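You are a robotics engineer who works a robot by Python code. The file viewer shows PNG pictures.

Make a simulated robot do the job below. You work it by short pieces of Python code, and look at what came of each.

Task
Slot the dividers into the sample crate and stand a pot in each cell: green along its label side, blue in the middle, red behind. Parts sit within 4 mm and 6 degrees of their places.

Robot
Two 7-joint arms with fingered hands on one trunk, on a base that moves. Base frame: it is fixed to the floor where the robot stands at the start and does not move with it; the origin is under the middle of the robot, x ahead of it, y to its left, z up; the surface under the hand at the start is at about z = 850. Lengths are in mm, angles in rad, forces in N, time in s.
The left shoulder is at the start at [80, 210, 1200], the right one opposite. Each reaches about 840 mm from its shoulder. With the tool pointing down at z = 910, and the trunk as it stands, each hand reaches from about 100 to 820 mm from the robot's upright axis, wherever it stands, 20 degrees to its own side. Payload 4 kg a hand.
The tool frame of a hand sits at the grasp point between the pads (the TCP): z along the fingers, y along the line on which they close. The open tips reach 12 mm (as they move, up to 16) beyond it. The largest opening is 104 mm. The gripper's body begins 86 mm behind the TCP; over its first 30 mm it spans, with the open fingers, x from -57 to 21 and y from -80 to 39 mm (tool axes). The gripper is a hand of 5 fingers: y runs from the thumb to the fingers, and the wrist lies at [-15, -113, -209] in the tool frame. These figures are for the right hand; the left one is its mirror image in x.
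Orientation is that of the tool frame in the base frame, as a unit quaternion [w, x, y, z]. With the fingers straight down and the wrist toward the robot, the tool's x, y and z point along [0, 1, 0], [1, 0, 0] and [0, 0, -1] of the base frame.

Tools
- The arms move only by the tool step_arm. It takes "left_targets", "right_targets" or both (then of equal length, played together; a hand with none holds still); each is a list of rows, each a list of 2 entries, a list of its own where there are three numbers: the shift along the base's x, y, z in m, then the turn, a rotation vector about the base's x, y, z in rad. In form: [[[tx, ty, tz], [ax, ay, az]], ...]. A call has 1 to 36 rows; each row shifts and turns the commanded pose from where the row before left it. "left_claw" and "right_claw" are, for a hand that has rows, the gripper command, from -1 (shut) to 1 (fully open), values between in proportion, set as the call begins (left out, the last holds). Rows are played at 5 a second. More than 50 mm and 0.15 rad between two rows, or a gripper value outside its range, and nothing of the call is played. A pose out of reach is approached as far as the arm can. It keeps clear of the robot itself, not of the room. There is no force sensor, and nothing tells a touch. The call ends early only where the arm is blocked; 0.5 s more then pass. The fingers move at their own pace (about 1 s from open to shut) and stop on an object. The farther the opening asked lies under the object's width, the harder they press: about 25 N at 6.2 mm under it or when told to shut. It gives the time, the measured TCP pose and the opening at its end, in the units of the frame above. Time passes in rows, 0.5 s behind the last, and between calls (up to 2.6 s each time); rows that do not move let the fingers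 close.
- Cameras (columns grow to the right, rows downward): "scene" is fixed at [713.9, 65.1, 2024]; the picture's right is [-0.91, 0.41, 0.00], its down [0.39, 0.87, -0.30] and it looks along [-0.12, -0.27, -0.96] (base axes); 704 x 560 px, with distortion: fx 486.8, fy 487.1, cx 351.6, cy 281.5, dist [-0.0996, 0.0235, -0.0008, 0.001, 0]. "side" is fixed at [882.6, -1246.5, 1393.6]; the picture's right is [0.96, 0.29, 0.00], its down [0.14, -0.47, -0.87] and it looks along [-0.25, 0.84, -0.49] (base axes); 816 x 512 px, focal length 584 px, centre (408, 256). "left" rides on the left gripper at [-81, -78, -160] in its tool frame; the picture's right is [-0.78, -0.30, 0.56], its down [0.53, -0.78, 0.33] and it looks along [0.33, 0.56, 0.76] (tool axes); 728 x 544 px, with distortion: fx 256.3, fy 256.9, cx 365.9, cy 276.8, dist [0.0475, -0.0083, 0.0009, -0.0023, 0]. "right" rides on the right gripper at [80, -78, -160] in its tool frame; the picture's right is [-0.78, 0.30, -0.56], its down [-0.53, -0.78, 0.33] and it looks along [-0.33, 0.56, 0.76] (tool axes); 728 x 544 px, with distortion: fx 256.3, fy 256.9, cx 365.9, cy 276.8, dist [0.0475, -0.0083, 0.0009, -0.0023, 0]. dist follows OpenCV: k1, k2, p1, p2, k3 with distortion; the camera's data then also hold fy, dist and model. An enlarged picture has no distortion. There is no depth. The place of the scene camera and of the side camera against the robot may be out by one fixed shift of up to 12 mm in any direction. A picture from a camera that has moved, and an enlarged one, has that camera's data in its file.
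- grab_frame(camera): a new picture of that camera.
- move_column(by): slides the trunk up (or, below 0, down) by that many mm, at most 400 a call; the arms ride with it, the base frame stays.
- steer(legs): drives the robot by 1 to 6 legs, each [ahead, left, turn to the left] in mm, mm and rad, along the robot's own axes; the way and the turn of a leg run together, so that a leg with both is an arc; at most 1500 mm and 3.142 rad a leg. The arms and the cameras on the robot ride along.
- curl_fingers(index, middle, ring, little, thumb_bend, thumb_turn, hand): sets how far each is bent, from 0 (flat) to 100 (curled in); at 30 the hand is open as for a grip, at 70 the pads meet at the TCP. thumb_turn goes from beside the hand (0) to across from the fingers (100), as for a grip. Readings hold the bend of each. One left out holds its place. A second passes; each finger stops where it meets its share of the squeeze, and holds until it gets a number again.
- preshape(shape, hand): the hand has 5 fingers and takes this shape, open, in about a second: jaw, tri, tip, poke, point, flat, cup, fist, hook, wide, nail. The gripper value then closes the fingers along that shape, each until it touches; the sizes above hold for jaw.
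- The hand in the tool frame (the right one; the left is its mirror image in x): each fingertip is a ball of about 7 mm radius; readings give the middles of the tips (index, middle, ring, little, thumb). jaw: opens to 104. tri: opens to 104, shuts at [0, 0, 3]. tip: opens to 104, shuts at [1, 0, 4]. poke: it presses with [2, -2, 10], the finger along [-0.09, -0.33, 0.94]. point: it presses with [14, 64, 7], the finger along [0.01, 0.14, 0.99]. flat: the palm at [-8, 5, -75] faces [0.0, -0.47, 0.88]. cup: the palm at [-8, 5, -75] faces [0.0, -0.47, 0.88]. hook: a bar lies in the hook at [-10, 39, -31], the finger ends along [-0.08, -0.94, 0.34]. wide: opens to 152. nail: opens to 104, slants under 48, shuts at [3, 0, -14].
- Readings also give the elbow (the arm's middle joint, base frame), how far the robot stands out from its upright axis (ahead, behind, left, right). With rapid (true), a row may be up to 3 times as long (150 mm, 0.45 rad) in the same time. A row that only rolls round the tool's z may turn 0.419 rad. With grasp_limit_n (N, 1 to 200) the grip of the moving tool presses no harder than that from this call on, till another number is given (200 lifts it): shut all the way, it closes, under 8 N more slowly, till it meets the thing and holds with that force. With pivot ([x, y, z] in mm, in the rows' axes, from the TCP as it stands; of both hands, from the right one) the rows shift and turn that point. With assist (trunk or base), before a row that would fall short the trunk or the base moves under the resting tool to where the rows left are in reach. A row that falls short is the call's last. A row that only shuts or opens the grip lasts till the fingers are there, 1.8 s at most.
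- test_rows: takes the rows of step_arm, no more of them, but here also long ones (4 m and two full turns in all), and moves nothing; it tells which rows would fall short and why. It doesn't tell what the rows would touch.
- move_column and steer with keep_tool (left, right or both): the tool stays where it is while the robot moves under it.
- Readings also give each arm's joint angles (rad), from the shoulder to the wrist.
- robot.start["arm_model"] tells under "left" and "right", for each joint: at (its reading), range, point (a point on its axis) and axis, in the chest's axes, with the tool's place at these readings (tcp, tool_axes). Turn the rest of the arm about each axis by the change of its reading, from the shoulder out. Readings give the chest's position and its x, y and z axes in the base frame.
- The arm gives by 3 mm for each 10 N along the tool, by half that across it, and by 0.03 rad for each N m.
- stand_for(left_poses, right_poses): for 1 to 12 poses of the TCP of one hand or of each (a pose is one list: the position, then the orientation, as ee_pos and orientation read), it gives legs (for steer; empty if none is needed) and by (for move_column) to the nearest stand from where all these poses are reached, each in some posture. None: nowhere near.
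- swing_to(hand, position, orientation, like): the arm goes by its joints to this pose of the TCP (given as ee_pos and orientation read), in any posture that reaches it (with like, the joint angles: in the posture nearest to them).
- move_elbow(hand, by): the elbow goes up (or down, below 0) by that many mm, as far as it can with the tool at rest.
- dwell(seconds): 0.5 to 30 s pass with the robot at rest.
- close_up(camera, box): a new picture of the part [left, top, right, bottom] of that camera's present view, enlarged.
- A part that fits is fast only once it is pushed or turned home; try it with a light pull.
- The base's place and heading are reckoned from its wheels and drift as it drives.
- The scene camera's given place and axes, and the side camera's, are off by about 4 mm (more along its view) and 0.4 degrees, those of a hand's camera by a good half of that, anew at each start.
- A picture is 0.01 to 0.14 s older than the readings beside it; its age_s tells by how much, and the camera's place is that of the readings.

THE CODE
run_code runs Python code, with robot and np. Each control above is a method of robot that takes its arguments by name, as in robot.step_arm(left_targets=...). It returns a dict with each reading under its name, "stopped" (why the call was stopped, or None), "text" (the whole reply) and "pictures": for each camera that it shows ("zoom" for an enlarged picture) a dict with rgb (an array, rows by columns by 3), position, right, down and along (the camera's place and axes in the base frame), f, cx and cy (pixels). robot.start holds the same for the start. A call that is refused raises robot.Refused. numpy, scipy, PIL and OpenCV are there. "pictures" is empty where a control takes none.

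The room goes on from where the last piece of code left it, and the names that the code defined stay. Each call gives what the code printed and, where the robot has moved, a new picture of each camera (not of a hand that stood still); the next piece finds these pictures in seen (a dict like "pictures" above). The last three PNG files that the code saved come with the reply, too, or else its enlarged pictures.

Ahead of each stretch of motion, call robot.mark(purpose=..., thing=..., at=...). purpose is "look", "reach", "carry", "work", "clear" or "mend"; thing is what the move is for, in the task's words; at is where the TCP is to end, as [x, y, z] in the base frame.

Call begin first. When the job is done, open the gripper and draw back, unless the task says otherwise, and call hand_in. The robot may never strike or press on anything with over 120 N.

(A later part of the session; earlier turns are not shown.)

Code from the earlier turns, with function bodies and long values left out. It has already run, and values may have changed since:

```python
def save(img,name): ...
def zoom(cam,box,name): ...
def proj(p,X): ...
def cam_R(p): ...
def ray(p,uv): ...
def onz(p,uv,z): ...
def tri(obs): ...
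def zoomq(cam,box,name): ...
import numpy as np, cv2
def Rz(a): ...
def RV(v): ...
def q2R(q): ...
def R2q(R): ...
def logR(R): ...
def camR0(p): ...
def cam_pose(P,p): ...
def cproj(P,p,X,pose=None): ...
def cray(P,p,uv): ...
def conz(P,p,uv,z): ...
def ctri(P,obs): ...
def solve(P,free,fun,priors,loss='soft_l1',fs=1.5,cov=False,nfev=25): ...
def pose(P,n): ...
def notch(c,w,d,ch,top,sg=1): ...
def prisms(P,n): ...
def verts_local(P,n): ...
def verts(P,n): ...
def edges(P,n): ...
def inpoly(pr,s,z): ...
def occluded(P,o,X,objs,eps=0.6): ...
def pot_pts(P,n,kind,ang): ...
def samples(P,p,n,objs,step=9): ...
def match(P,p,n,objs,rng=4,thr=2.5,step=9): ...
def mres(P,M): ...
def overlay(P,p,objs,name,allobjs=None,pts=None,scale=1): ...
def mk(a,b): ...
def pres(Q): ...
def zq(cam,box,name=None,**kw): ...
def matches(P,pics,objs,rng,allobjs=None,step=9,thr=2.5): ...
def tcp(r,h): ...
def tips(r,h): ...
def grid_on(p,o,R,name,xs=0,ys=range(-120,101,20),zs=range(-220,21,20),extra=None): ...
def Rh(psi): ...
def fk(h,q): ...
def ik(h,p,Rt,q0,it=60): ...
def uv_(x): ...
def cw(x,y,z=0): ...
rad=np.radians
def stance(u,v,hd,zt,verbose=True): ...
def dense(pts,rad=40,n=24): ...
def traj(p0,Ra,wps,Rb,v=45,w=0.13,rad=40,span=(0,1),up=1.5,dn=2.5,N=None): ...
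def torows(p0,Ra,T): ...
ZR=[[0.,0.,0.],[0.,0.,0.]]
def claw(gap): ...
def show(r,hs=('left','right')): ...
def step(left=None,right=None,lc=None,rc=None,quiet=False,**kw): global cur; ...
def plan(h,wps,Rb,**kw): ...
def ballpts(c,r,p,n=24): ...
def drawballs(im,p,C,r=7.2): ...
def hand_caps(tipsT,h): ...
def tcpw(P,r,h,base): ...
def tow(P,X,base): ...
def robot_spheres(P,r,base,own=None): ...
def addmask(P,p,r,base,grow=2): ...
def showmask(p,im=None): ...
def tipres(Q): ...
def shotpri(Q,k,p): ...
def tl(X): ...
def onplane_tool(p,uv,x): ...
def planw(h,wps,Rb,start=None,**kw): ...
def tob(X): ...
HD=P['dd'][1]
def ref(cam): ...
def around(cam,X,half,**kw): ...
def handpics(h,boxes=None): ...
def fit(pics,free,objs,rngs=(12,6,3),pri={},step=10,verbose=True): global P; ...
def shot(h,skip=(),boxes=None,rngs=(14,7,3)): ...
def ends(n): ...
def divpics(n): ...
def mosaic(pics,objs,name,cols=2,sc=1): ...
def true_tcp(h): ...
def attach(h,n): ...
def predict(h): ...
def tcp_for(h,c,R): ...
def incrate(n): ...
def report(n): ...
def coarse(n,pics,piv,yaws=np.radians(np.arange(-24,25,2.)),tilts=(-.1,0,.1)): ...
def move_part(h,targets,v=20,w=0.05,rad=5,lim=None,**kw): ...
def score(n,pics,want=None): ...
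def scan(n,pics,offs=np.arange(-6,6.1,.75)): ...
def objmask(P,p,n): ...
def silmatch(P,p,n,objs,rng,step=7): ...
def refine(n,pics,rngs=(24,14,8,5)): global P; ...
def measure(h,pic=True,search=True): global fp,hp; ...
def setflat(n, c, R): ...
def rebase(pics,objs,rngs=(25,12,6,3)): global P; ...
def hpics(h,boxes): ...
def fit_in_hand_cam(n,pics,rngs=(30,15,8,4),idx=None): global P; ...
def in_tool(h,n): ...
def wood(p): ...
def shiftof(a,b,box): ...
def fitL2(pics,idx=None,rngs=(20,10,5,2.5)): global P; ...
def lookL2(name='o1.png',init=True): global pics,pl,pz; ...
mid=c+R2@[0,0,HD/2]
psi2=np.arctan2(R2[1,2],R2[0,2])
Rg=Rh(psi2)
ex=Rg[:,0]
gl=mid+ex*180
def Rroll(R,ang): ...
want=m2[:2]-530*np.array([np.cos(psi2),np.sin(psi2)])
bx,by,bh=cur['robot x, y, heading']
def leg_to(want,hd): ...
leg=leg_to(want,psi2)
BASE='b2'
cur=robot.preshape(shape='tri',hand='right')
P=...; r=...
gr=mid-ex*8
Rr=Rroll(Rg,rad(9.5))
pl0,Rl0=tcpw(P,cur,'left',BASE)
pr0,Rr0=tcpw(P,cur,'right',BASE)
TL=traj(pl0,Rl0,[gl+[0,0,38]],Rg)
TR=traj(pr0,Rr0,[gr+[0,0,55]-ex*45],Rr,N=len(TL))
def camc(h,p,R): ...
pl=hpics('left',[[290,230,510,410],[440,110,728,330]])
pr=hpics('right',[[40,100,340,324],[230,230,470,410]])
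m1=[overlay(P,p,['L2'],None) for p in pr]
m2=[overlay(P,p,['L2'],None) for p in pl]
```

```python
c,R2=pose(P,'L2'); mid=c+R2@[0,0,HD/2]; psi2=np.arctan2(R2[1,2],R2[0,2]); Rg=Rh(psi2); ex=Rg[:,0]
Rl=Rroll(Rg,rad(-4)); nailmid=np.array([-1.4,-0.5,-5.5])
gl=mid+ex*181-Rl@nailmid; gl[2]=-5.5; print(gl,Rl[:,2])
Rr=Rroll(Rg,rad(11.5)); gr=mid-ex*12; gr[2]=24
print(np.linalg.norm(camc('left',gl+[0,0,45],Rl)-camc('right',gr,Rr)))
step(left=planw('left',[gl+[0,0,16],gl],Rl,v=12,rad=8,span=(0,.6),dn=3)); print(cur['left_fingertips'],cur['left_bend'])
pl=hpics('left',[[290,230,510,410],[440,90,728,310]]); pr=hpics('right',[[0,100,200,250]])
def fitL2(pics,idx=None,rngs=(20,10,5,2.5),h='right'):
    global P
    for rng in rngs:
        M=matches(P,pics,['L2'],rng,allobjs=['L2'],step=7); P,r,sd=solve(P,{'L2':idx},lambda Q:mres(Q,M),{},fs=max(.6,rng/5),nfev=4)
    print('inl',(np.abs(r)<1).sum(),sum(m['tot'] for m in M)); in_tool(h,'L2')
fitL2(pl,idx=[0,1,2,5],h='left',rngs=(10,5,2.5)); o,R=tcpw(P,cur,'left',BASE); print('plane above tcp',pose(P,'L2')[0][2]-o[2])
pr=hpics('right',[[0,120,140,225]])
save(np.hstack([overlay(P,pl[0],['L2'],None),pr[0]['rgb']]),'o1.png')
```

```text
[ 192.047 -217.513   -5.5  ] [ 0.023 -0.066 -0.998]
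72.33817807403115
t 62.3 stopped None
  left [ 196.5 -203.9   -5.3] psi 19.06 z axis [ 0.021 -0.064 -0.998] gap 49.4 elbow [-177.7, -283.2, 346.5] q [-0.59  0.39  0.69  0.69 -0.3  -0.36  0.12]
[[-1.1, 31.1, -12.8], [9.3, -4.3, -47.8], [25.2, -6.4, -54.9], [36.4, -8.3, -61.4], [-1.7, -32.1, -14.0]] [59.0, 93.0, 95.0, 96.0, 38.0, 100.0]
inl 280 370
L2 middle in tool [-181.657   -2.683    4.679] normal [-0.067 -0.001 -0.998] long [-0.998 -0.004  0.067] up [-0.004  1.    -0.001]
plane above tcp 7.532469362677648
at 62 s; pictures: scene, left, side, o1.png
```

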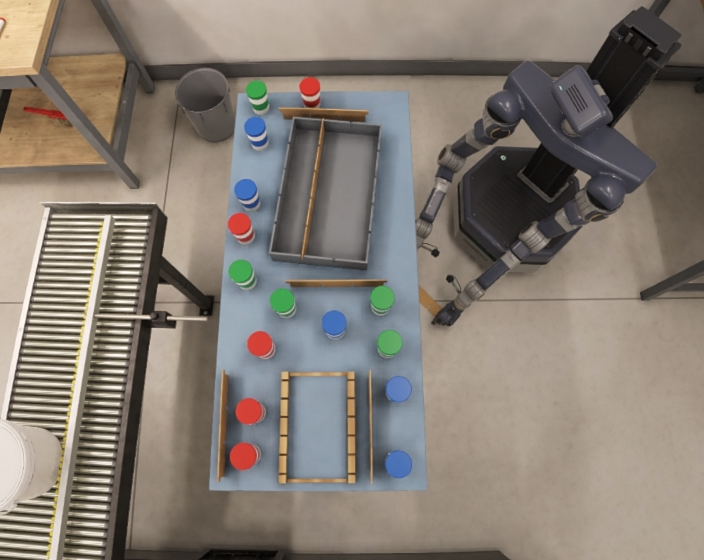

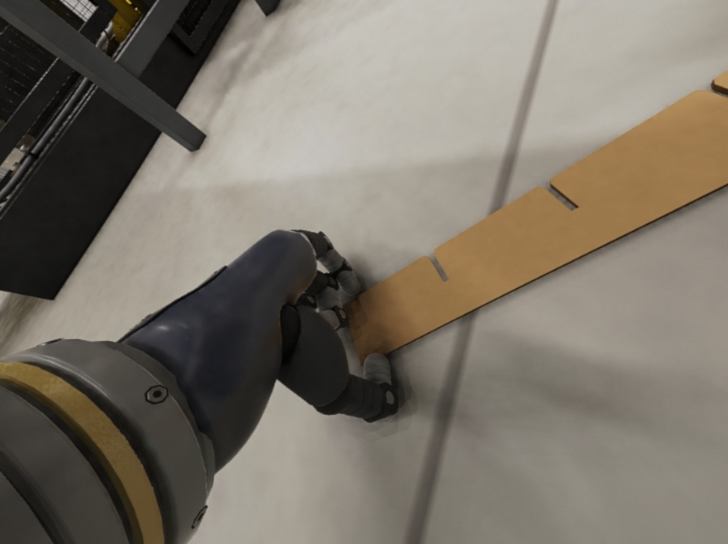

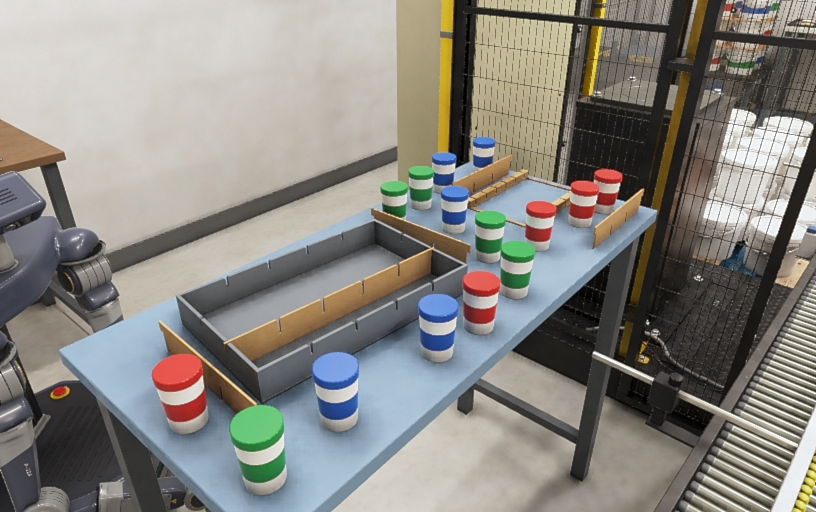

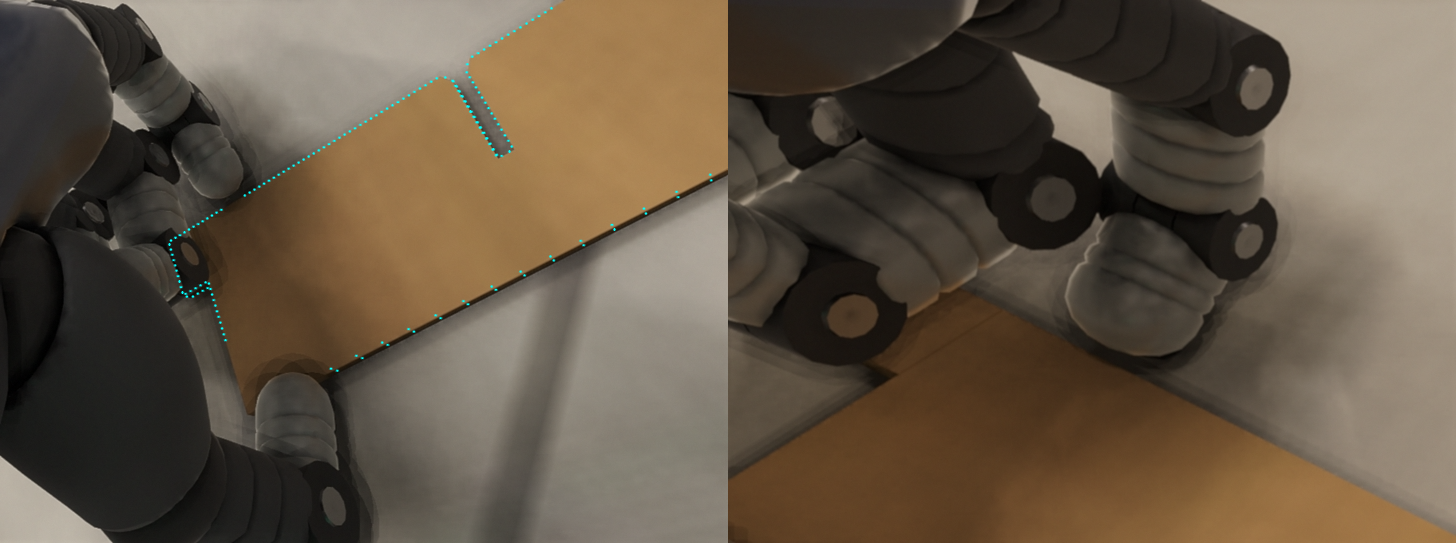

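```python
prev=pl[0]
step(left=[[[0,0,-0.0015],[0,0,0]]])
p2=hpics('left',[[290,230,510,410]])[0]; print('slot',shiftof(prev,p2,(430,60,530,170)),'index',shiftof(prev,p2,(170,120,240,200)))
step(left=[ZR],lc=-1,grasp_limit_n=5); print(cur['left_fingertips'],cur['left_bend'])
zs=np.array([0,2.5,7,13,20,27,34,40,43.5,45]); Lr=375.; back=Lr-np.sqrt(Lr**2-zs**2)
rows=[[[float(x) for x in (-ex*(back[i+1]-back[i])+[0,0,zs[i+1]-zs[i]])/1000],[float(x) for x in Rg[:,1]*rad(2.0)*(zs[i+1]-zs[i])/45]] for i in range(len(zs)-1)]
step(left=rows); print(cur['left_fingertips'],cur['left_bend'])
ang=np.arcsin(43/Lr); far=mid-ex*194; D=RV(Rg[:,1]*ang); c,R2=pose(P,'L2'); 
if (D@ex)[2]<0: D=D.T
setflat('L2',far+D@(c-far),D@R2)
pr=hpics('right',[[0,60,300,284],[230,210,490,440]]); fitL2(pr)
mosaic(pr,['L2'],'o1.png')
```

```text
t 62.8 stopped None
  left [ 196.4 -203.6   -5.6] psi 19.06 z axis [ 0.021 -0.064 -0.998] gap 49.2 elbow [-177.7, -283.2, 346.5] q [-0.59  0.39  0.69  0.69 -0.3  -0.36  0.12]
slot (np.int64(1), np.int64(-1), 0.99) index (np.int64(0), np.int64(0), 0.99)
t 63.5 stopped None
  left [ 197.  -203.1   -6.9] psi 19.06 z axis [ 0.021 -0.064 -0.998] gap 43.5 elbow [-176.5, -281.6, 346.2] q [-0.59  0.39  0.69  0.68 -0.3  -0.36  0.12]
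[[-0.8, 29.2, -13.3], [8.6, -3.6, -47.6], [24.4, -6.7, -56.0], [36.4, -8.3, -61.4], [-0.2, -29.6, -14.4]] [62.0, 93.0, 95.0, 96.0, 40.0, 100.0]
t 65.7 stopped None
  left [ 197.  -205.8   37.5] psi 18.89 z axis [ 0.011 -0.04  -0.999] gap 43.6 elbow [-195.6, -289.7, 343.2] q [-0.73  0.34  0.74  0.93 -0.3  -0.54  0.17]
[[-1.0, 28.6, -13.5], [9.4, -3.5, -57.2], [24.8, -6.1, -64.4], [36.6, -5.9, -67.9], [-1.2, -30.0, -13.5]] [62.0, 100.0, 100.0, 100.0, 41.0, 100.0]
inl 302 344
L2 middle in tool [44.313  1.112 54.301] normal [ 0.056 -0.021 -0.998] long [-0.998 -0.008 -0.055] up [-0.007  1.    -0.021]
at 66 s; pictures: scene, left, side, o1.png
```

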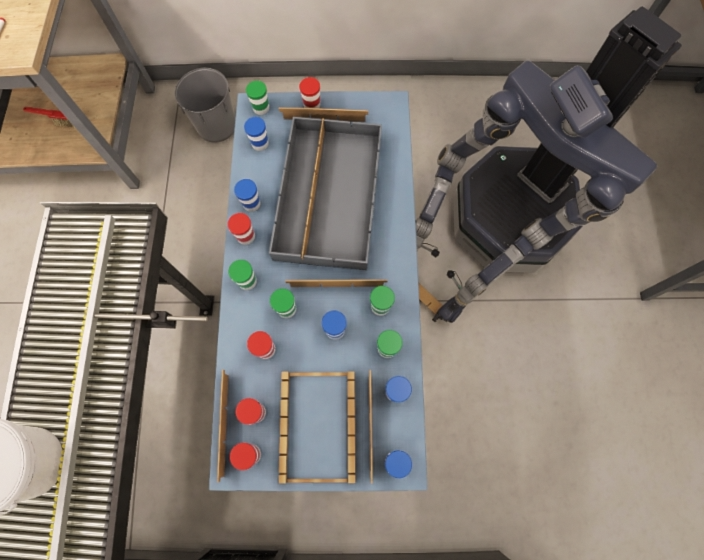

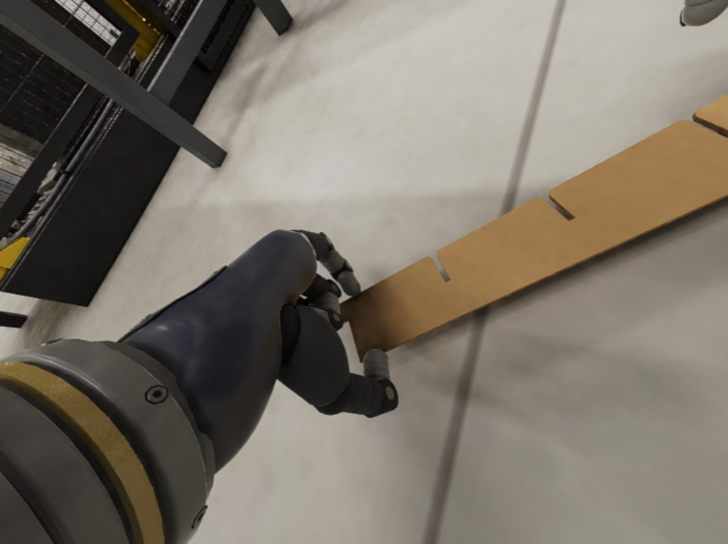

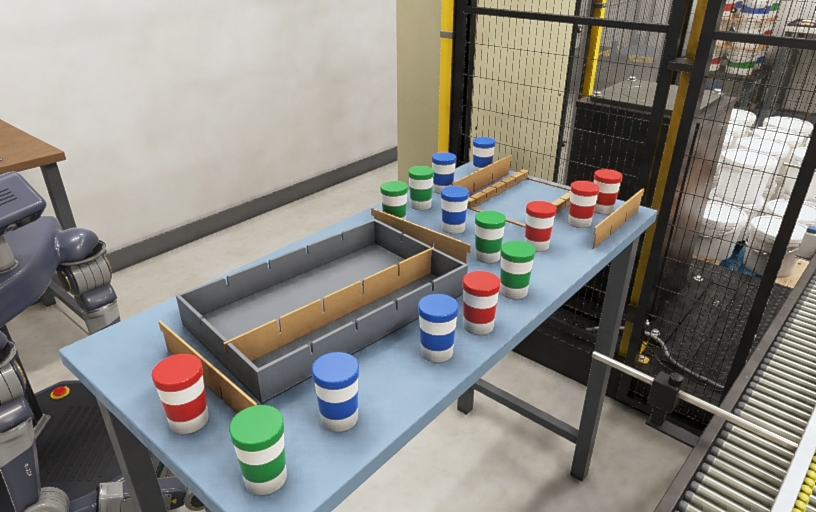

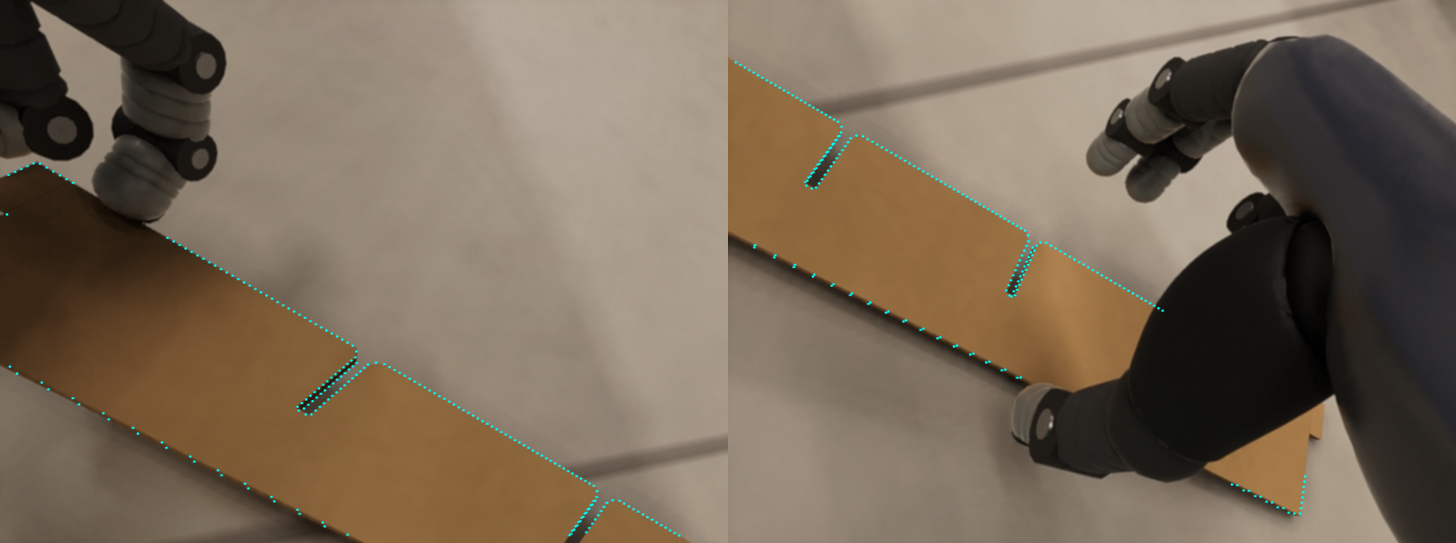

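```python
c,R2=pose(P,'L2'); mid=c+R2@[0,0,HD/2]; print(mid)
psi2=np.arctan2(R2[1,2],R2[0,2]); Rg=Rh(psi2); ex=Rg[:,0]
pl0,Rl0=tcpw(P,cur,'left',BASE)
for off,lean in((4,9.5),(6,10.5),(8,11.5)):
    Rr=Rroll(Rg,rad(lean)); gr=mid-Rr@[off,-1,-2.5]; print(off,lean,np.linalg.norm(camc('left',pl0,Rl0)-camc('right',gr,Rr)),gr)
Rr=Rroll(Rg,rad(10.5)); gr=mid-Rr@[6,-1,-2.5]
rows=planw('right',[gr-Rr[:,2]*28,gr],Rr,v=18,rad=14,span=(0,.6)); print(robot.test_rows(right_targets=rows)['text'][:100])
step(right=rows)
pr=hpics('right',[[0,60,300,284],[230,210,490,440]]); fitL2(pr)
mosaic(pr,['L2'],'o1.png')
```

```text
[ 250.288 -389.14    25.945]
4 9.5 48.85777794063416 [ 252.338 -392.186   22.819]
6 10.5 53.86192718336328 [ 252.933 -394.002   22.393]
8 11.5 58.90179732751074 [ 253.524 -395.805   21.9  ]
every row is in reach
right fingertips at the last pose, as now bent (base frame): [[292.0, -358.0, 
t 67.4 stopped None
  right [ 256.6 -380.4   22.8] psi 18.48 z axis [-0.059  0.17  -0.984] gap 67.7 elbow [-18.8, -667.6, 349.4] q [ 0.42  0.42 -1.14  0.86  0.08 -0.46  0.81]
inl 276 331
L2 middle in tool [ 3.934 -0.767 -1.815] normal [ 0.073 -0.011 -0.997] long [-0.997 -0.002 -0.073] up [-0.001  1.    -0.011]
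at 67 s; pictures: scene, right, side, o1.png
```

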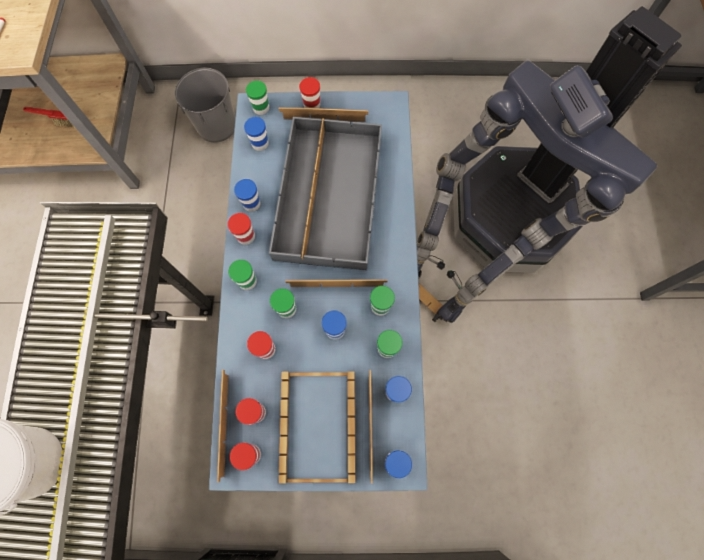

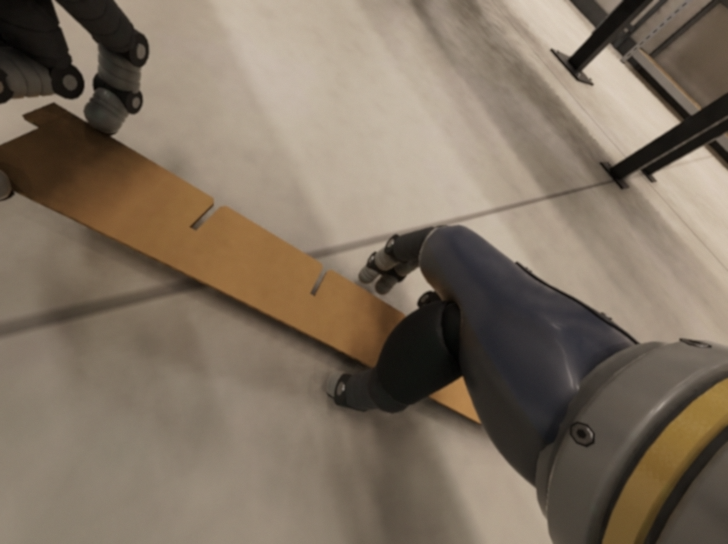

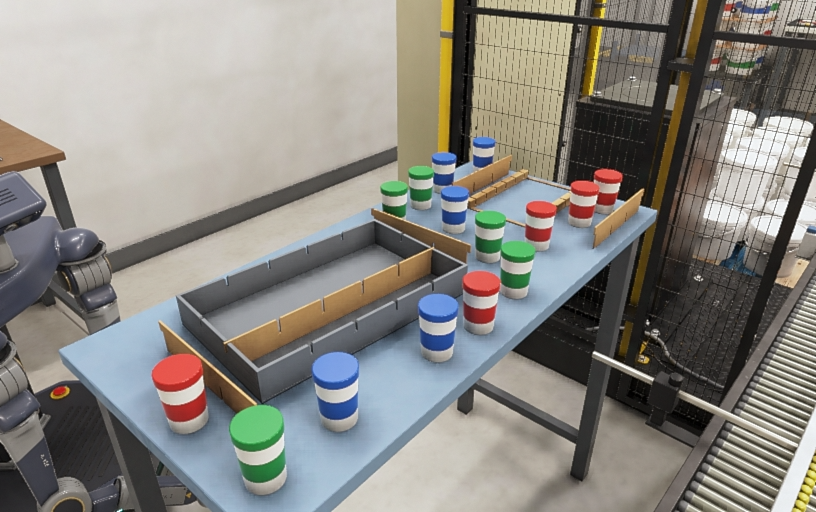

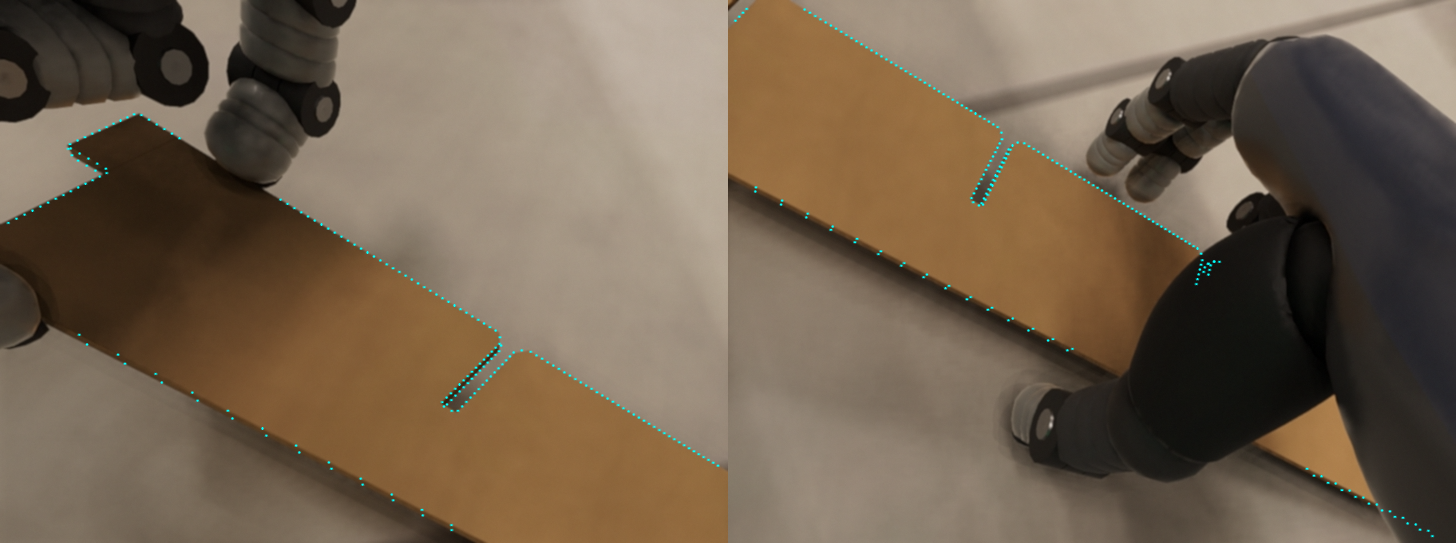

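```python
step(right=[ZR,ZR],rc=-1,grasp_limit_n=7); print(cur['right_fingertips'],cur['right_bend'])
pr=hpics('right',[[0,60,300,284],[230,210,490,440]]); fitL2(pr); attach('right','L2')
pz=hpics('right',[[320,245,440,400]])
mosaic([pr[0],pz[0]],['L2'],'o1.png')
```

```text
t 69.1 stopped None
  right [ 256.5 -380.5   22.9] psi 18.48 z axis [-0.059  0.17  -0.984] gap 42.0 elbow [-18.8, -667.6, 349.4] q [ 0.42  0.42 -1.14  0.86  0.08 -0.46  0.81]
[[8.7, 28.2, 4.2], [-9.6, 26.6, 4.3], [-24.8, -7.3, -58.1], [-35.2, -7.6, -65.1], [-0.5, -29.0, 3.6]] [53.0, 55.0, 97.0, 98.0, 53.0, 100.0]
inl 258 305
L2 middle in tool [ 4.35  -1.16  -3.905] normal [ 0.085 -0.012 -0.996] long [-0.996 -0.005 -0.085] up [-0.004  1.    -0.012]
in hand [  4.439 -25.865  -3.609] top [ 4.262 23.544 -4.201] up [-0.004  1.    -0.012]
at 69 s; pictures: scene, right, side, o1.png
```

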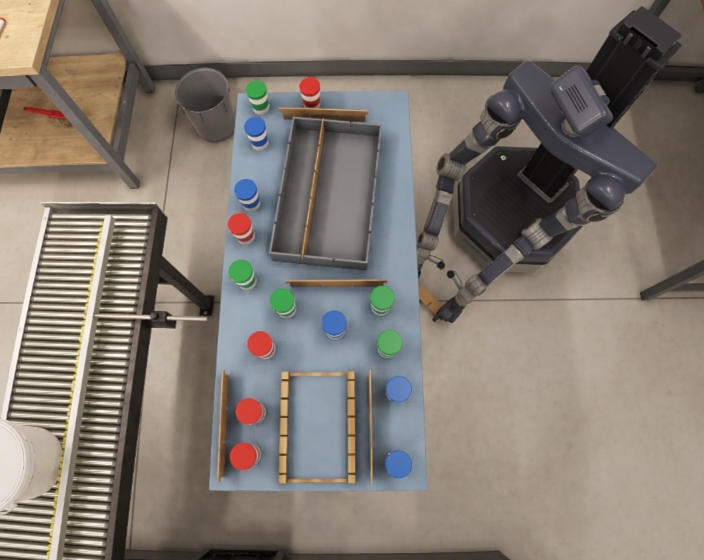

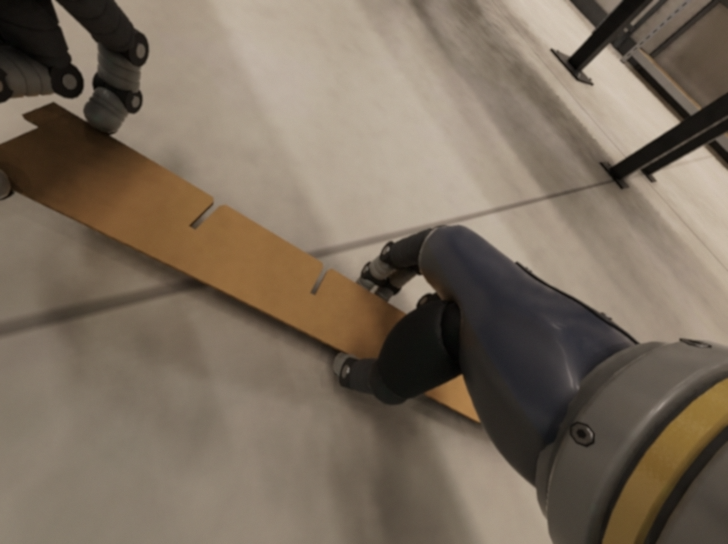

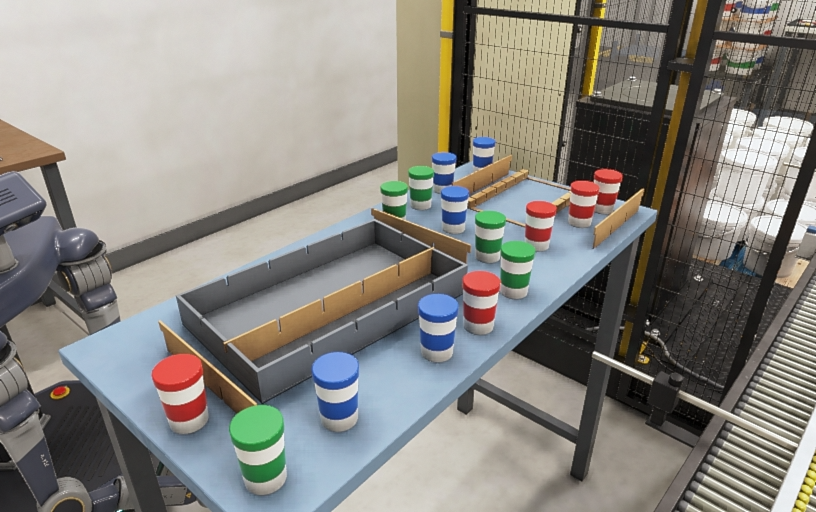

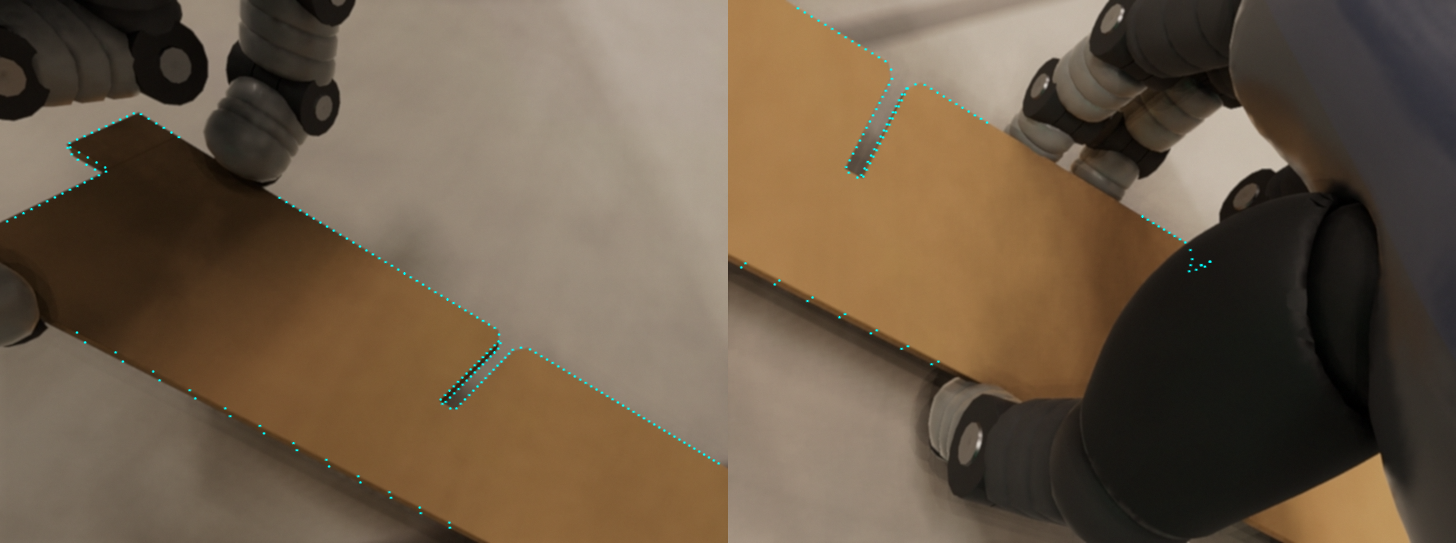

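```python
def relb(x,y,z):
    bx,by,bh=cur['robot x, y, heading']; return np.r_[bx,by,0]+Rz(bh)@np.array([x,y,z],float)
bh=cur['robot x, y, heading'][2]
a,Ra=tcp(cur,'left')
rows=[ZR,ZR]+plan('left',[a+ex*25+[0,0,60],relb(470,230,420)],Rh(bh),rad=40,span=(.1,1))
print(robot.test_rows(left_targets=rows)['text'][:100])
step(left=rows,lc=claw(62))
pr=hpics('right',[[0,60,300,284],[230,210,490,440]]); fitL2(pr); attach('right','L2')
def flatR(psi): up=np.array([np.cos(psi),np.sin(psi),0]); d=np.array([up[1],-up[0],0]); return np.c_[np.cross(d,up),d,up]
c,R2=pose(P,'L2'); pt,Rt=tcp_for('right',c+[0,0,55],flatR(psi2))
step(right=planw('right',[pt],Rt,v=14,w=0.04,span=(.15,1))); print(cur['right_fingertips'])
predict('right'); pr=hpics('right',[[0,60,300,284],[230,210,490,440]]); fitL2(pr); attach('right','L2')
mosaic(pr,['L2'],'o1.png',sc=.75)
```

```text
every row is in reach
left fingertips at the last pose, as now bent (base frame): [[125.0, -93.0, 43
t 73.2 stopped None
  left [  96.4 -100.6  420.7] psi 18.55 z axis [ 0.003  0.008 -1.   ] gap 61.6 elbow [-100.8, -273.0, 383.5] q [-0.44  0.65  0.66  2.05 -0.25 -1.92 -0.42]
inl 144 294
L2 middle in tool [ 15.823 -16.273 -54.645] normal [ 0.327  0.042 -0.944] long [-0.944 -0.04  -0.328] up [-0.051  0.998  0.027]
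in hand [ 17.091 -40.937 -55.314] top [ 14.554   8.392 -53.975] up [-0.051  0.998  0.027]
t 75.1 stopped None
  right [ 255.4 -369.6   79.1] psi 20.14 z axis [-0.073  0.327 -0.942] gap 10.6 elbow [-30.7, -699.5, 352.6] q [ 0.69  0.4  -1.3   1.08  0.37 -0.47  0.56]
[[8.4, 7.7, 2.6], [-9.4, 9.3, 1.3], [-25.6, -3.8, -66.2], [-37.7, -4.8, -71.3], [0.6, -8.6, 0.2]]
inl 31 267
L2 middle in tool [ 20.316 -27.474 -77.527] normal [ 0.355  0.377 -0.855] long [-0.907 -0.081 -0.413] up [-0.225  0.923  0.313]
in hand [ 25.864 -50.269 -85.272] top [ 14.769  -4.678 -69.782] up [-0.225  0.923  0.313]
at 75 s; pictures: scene, right, left, side, o1.png
```

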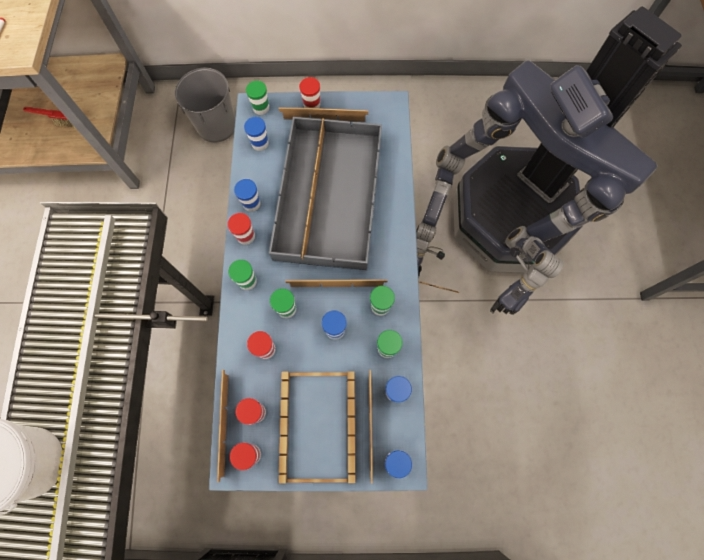

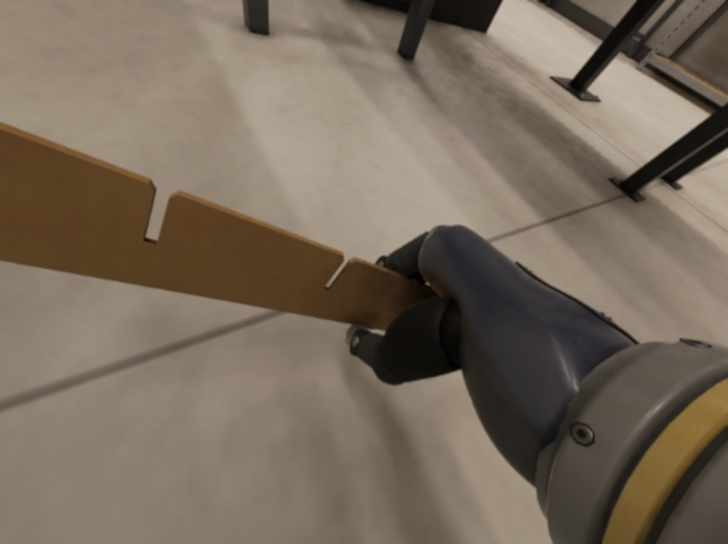

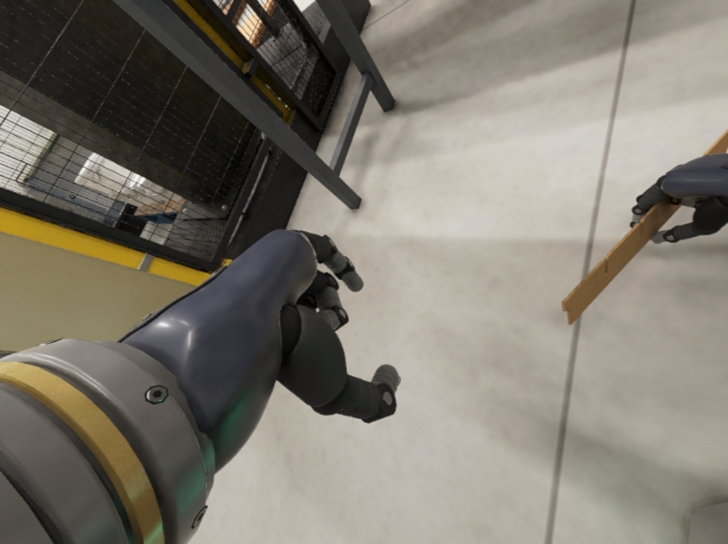

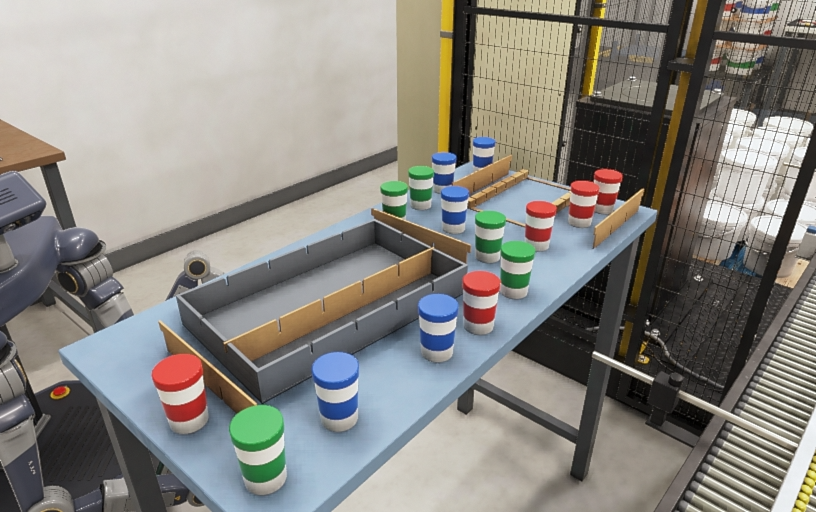

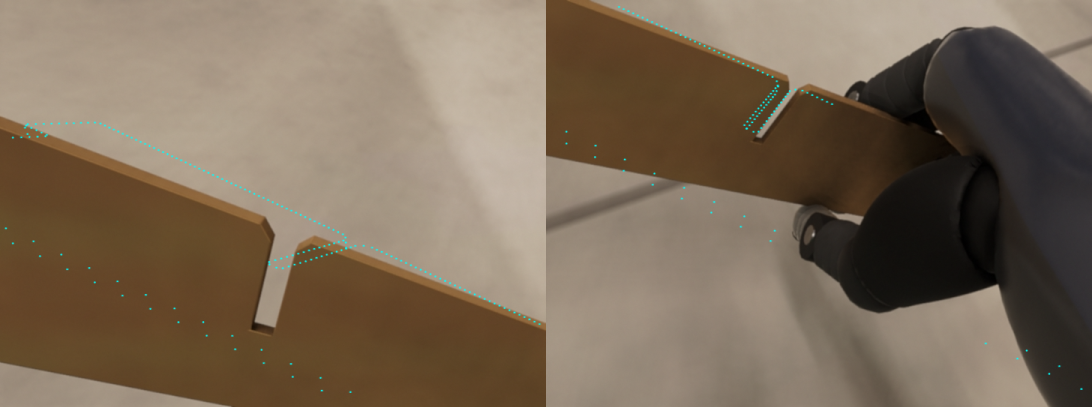

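```python
pl=hpics('left',[[540,130,728,340],[600,150,728,260]]); ps_=zq('scene',[405,255,475,311]); addmask(P,ps_,cur,BASE)
pr=hpics('right',[[0,100,300,324],[280,220,480,400]])
print(cur['right_fingertips'],cur['right_bend'])
save(np.hstack([pl[0]['rgb'],pl[1]['rgb']]),'o1.png'); save(np.hstack([pr[0]['rgb'],pr[1]['rgb']]),'o2.png'); save(ps_['rgb'],'o3.png')
```

```text
[[8.4, 7.7, 2.6], [-9.4, 9.3, 1.3], [-25.6, -3.8, -66.2], [-37.7, -4.8, -71.3], [0.6, -8.6, 0.2]] [70.0, 70.0, 100.0, 100.0, 66.0, 100.0]
at 75 s; pictures: o1.png, o2.png, o3.png
```

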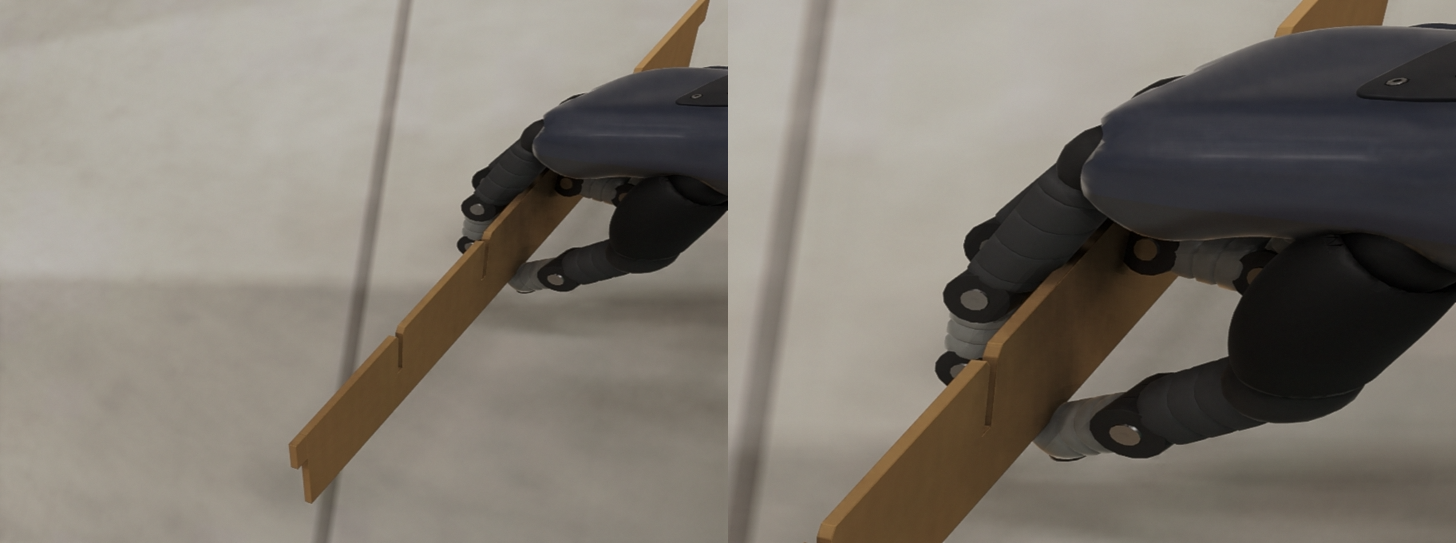

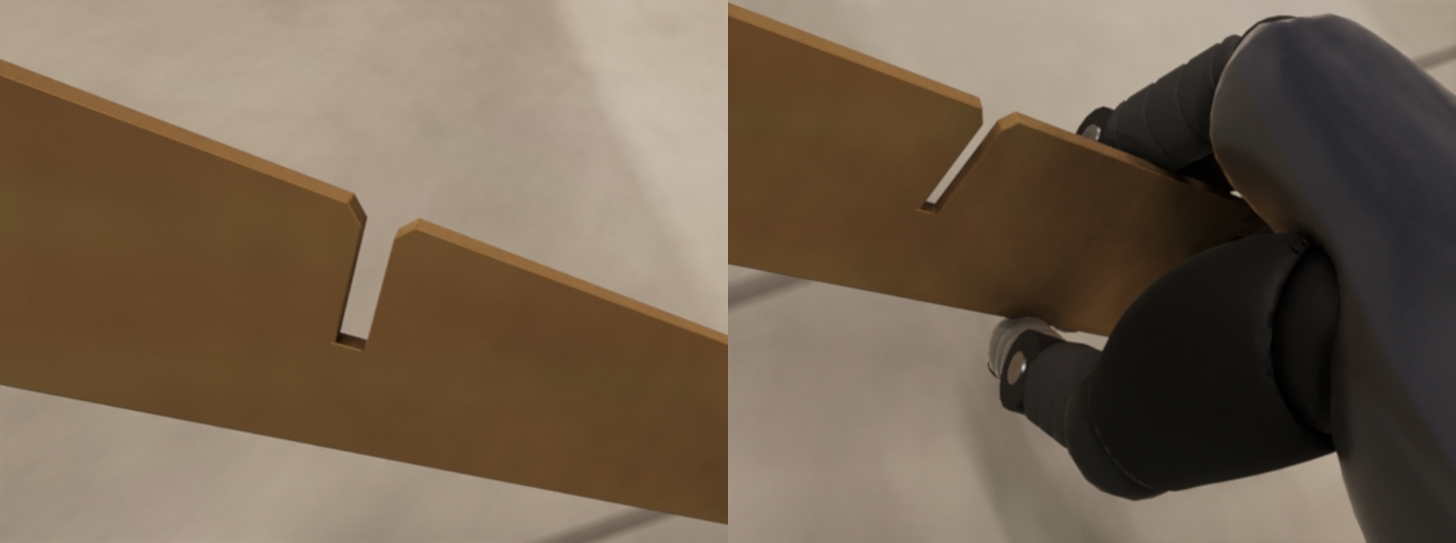

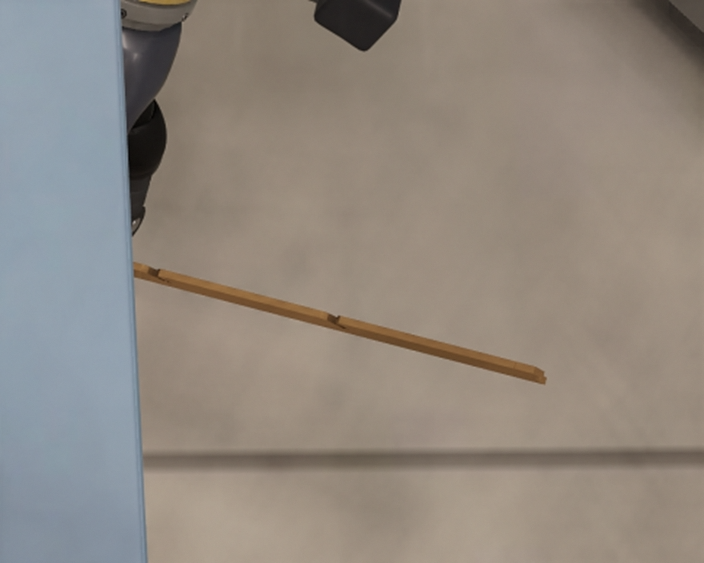

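```python
# local y: the near (left) end is -y ; face toward the thumb is +x (it was the upper face)
t2=1.55
pk=[(pl[0],(291,446),(0,-202.1,HD)),(pl[0],(309,502),(0,-194.2,0)),(pl[0],(397,335),(0,-117,HD)),(pl[0],(483,240),(0,-39,HD)),(pl[0],(401,368),(t2,-117,24)),
    (pr[0],(347,346),(t2,-117,24)),(pr[1],(928-728,211),(t2,-39,24)),(pr[0],(353,195),(0,-121,HD)),(pr[0],(420,221),(0,-113,HD)),(pr[1],(1017-728,114),(0,-35,HD)),(ps_,(543,372),(0,-202.1,HD)),(ps_,(335,318),(0,-117,HD))]
o,R=tcpw(P,cur,'right',BASE)
up=np.array([0.3,0.2,0.93]); d=np.array([0.65,-0.75,0]); d-=up*(d@up)/(up@up); d/=np.linalg.norm(d); up/=np.linalg.norm(up)
setflat('L2',o+[0,0,0],np.c_[np.cross(d,up),d,up])
def pkres(Q):
    c,Rn=pose(Q,'L2'); return np.concatenate([cproj(Q,p,c+Rn@np.array(x))[0]-uv for p,uv,x in pk])
P,r,sd=solve(P,{'L2':None},pkres,{},fs=8); print(r.round(0))
fit_in_hand_cam('L2',pr,rngs=(20,10,5)); in_tool('right','L2'); attach('right','L2')
c,Rn=pose(P,'L2'); print('world',c,'up',Rn[:,2],'long',Rn[:,1],'ends',c+Rn@[0,-194,0],c+Rn@[0,194,0])
mosaic([pr[0],pr[1],pl[0],ps_],['L2'],'o1.png',sc=.75)
```

```text
[ -3.  -0.  -1.   1.  -5.  -4.  -6.  -3.  -4.   3.   1.   1.   1.   1.  -2.   0.  -2.  -0.   1.   1. -12. -10.  -8.  -7.]
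inl 257 311 sd [0.058 0.139 0.103 0.002 0.002 0.002]
L2 middle in tool [  8.087   6.236 -27.293] normal [-0.344 -0.83  -0.44 ] long [-0.935  0.344  0.081] up [ 0.084  0.439 -0.894]
in hand [ 6.01  -4.616 -5.195] top [ 10.165  17.088 -49.39 ] up [ 0.084  0.439 -0.894]
world [ 245.11  -381.084   85.775] up [ 0.449 -0.068  0.891] long [ 0.633 -0.68  -0.371] ends [ 122.345 -249.211  157.707] [ 367.875 -512.958   13.844]
at 75 s; pictures: o1.png
```

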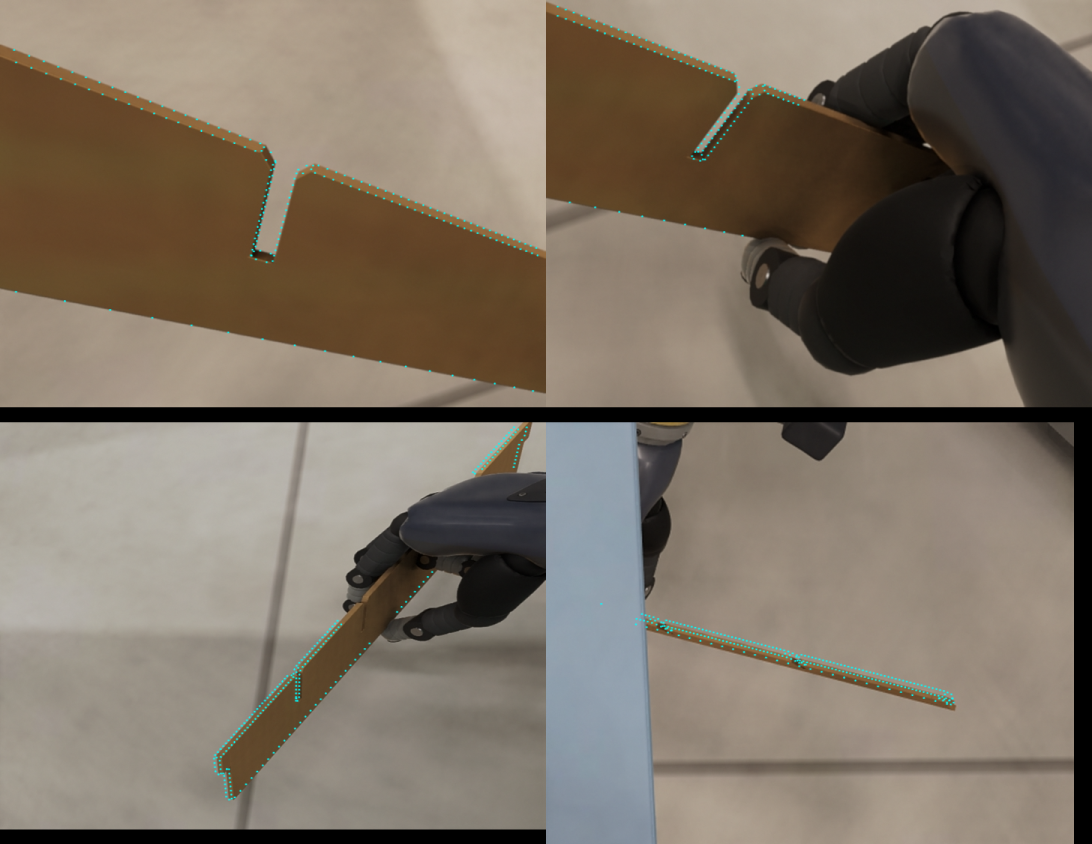

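```python
PRfit=P['L2'].copy()
pe=hpics('left',[[668,120,728,165]])
fit_in_hand_cam('L2',pl,rngs=(12,6,4)); c,Rn=pose(P,'L2'); print('left-cam world',c,'up',Rn[:,2],'long',Rn[:,1],'ends',c+Rn@[0,-194,0],c+Rn@[0,194,0])
P['L2']=PRfit.copy(); c,Rn=pose(P,'L2')
def pinch_pose(c,Rn,y,depth,roll=0,side=-1):
    """tool y along side*normal, tool z along -up, rolled about the normal"""
    ty=side*Rn[:,0]; tz=-Rn[:,2]; R=np.c_[np.cross(ty,tz),ty,tz]; R=RV(ty*roll)@R
    return c+Rn@[0,y,HD-depth],R
pr0,Rr0=tcpw(P,cur,'right',BASE)
for roll in(0,-10,-16,-22):
    gp,Rp=pinch_pose(c,Rn,-160,9,rad(roll))
    rows=planw('left',[gp-Rp[:,2]*50,gp],Rp,span=(0,.75))
    print(roll,gp,Rp[:,2],'cams',np.linalg.norm(camc('left',gp,Rp)-camc('right',pr0,Rr0)).round(),robot.test_rows(left_targets=rows)['text'][:160].split('\n')[0])
save(pe[0]['rgb'],'o1.png')
```

```text
inl 229 235 sd [0.489 0.412 1.173 0.002 0.002 0.001]
left-cam world [ 245.212 -383.155   83.813] up [ 0.451 -0.067  0.89 ] long [ 0.63  -0.683 -0.371] ends [ 123.029 -250.723  155.708] [ 367.395 -515.587   11.917]
0 [ 162.007 -275.068  181.104] [-0.449  0.068 -0.891] cams 104.0 every row is in reach
-10 [ 162.007 -275.068  181.104] [-0.332 -0.051 -0.942] cams 108.0 every row is in reach
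-16 [ 162.007 -275.068  181.104] [-0.257 -0.122 -0.959] cams 113.0 every row is in reach
-22 [ 162.007 -275.068  181.104] [-0.179 -0.192 -0.965] cams 119.0 every row is in reach
at 75 s; pictures: scene, side, o1.png
```

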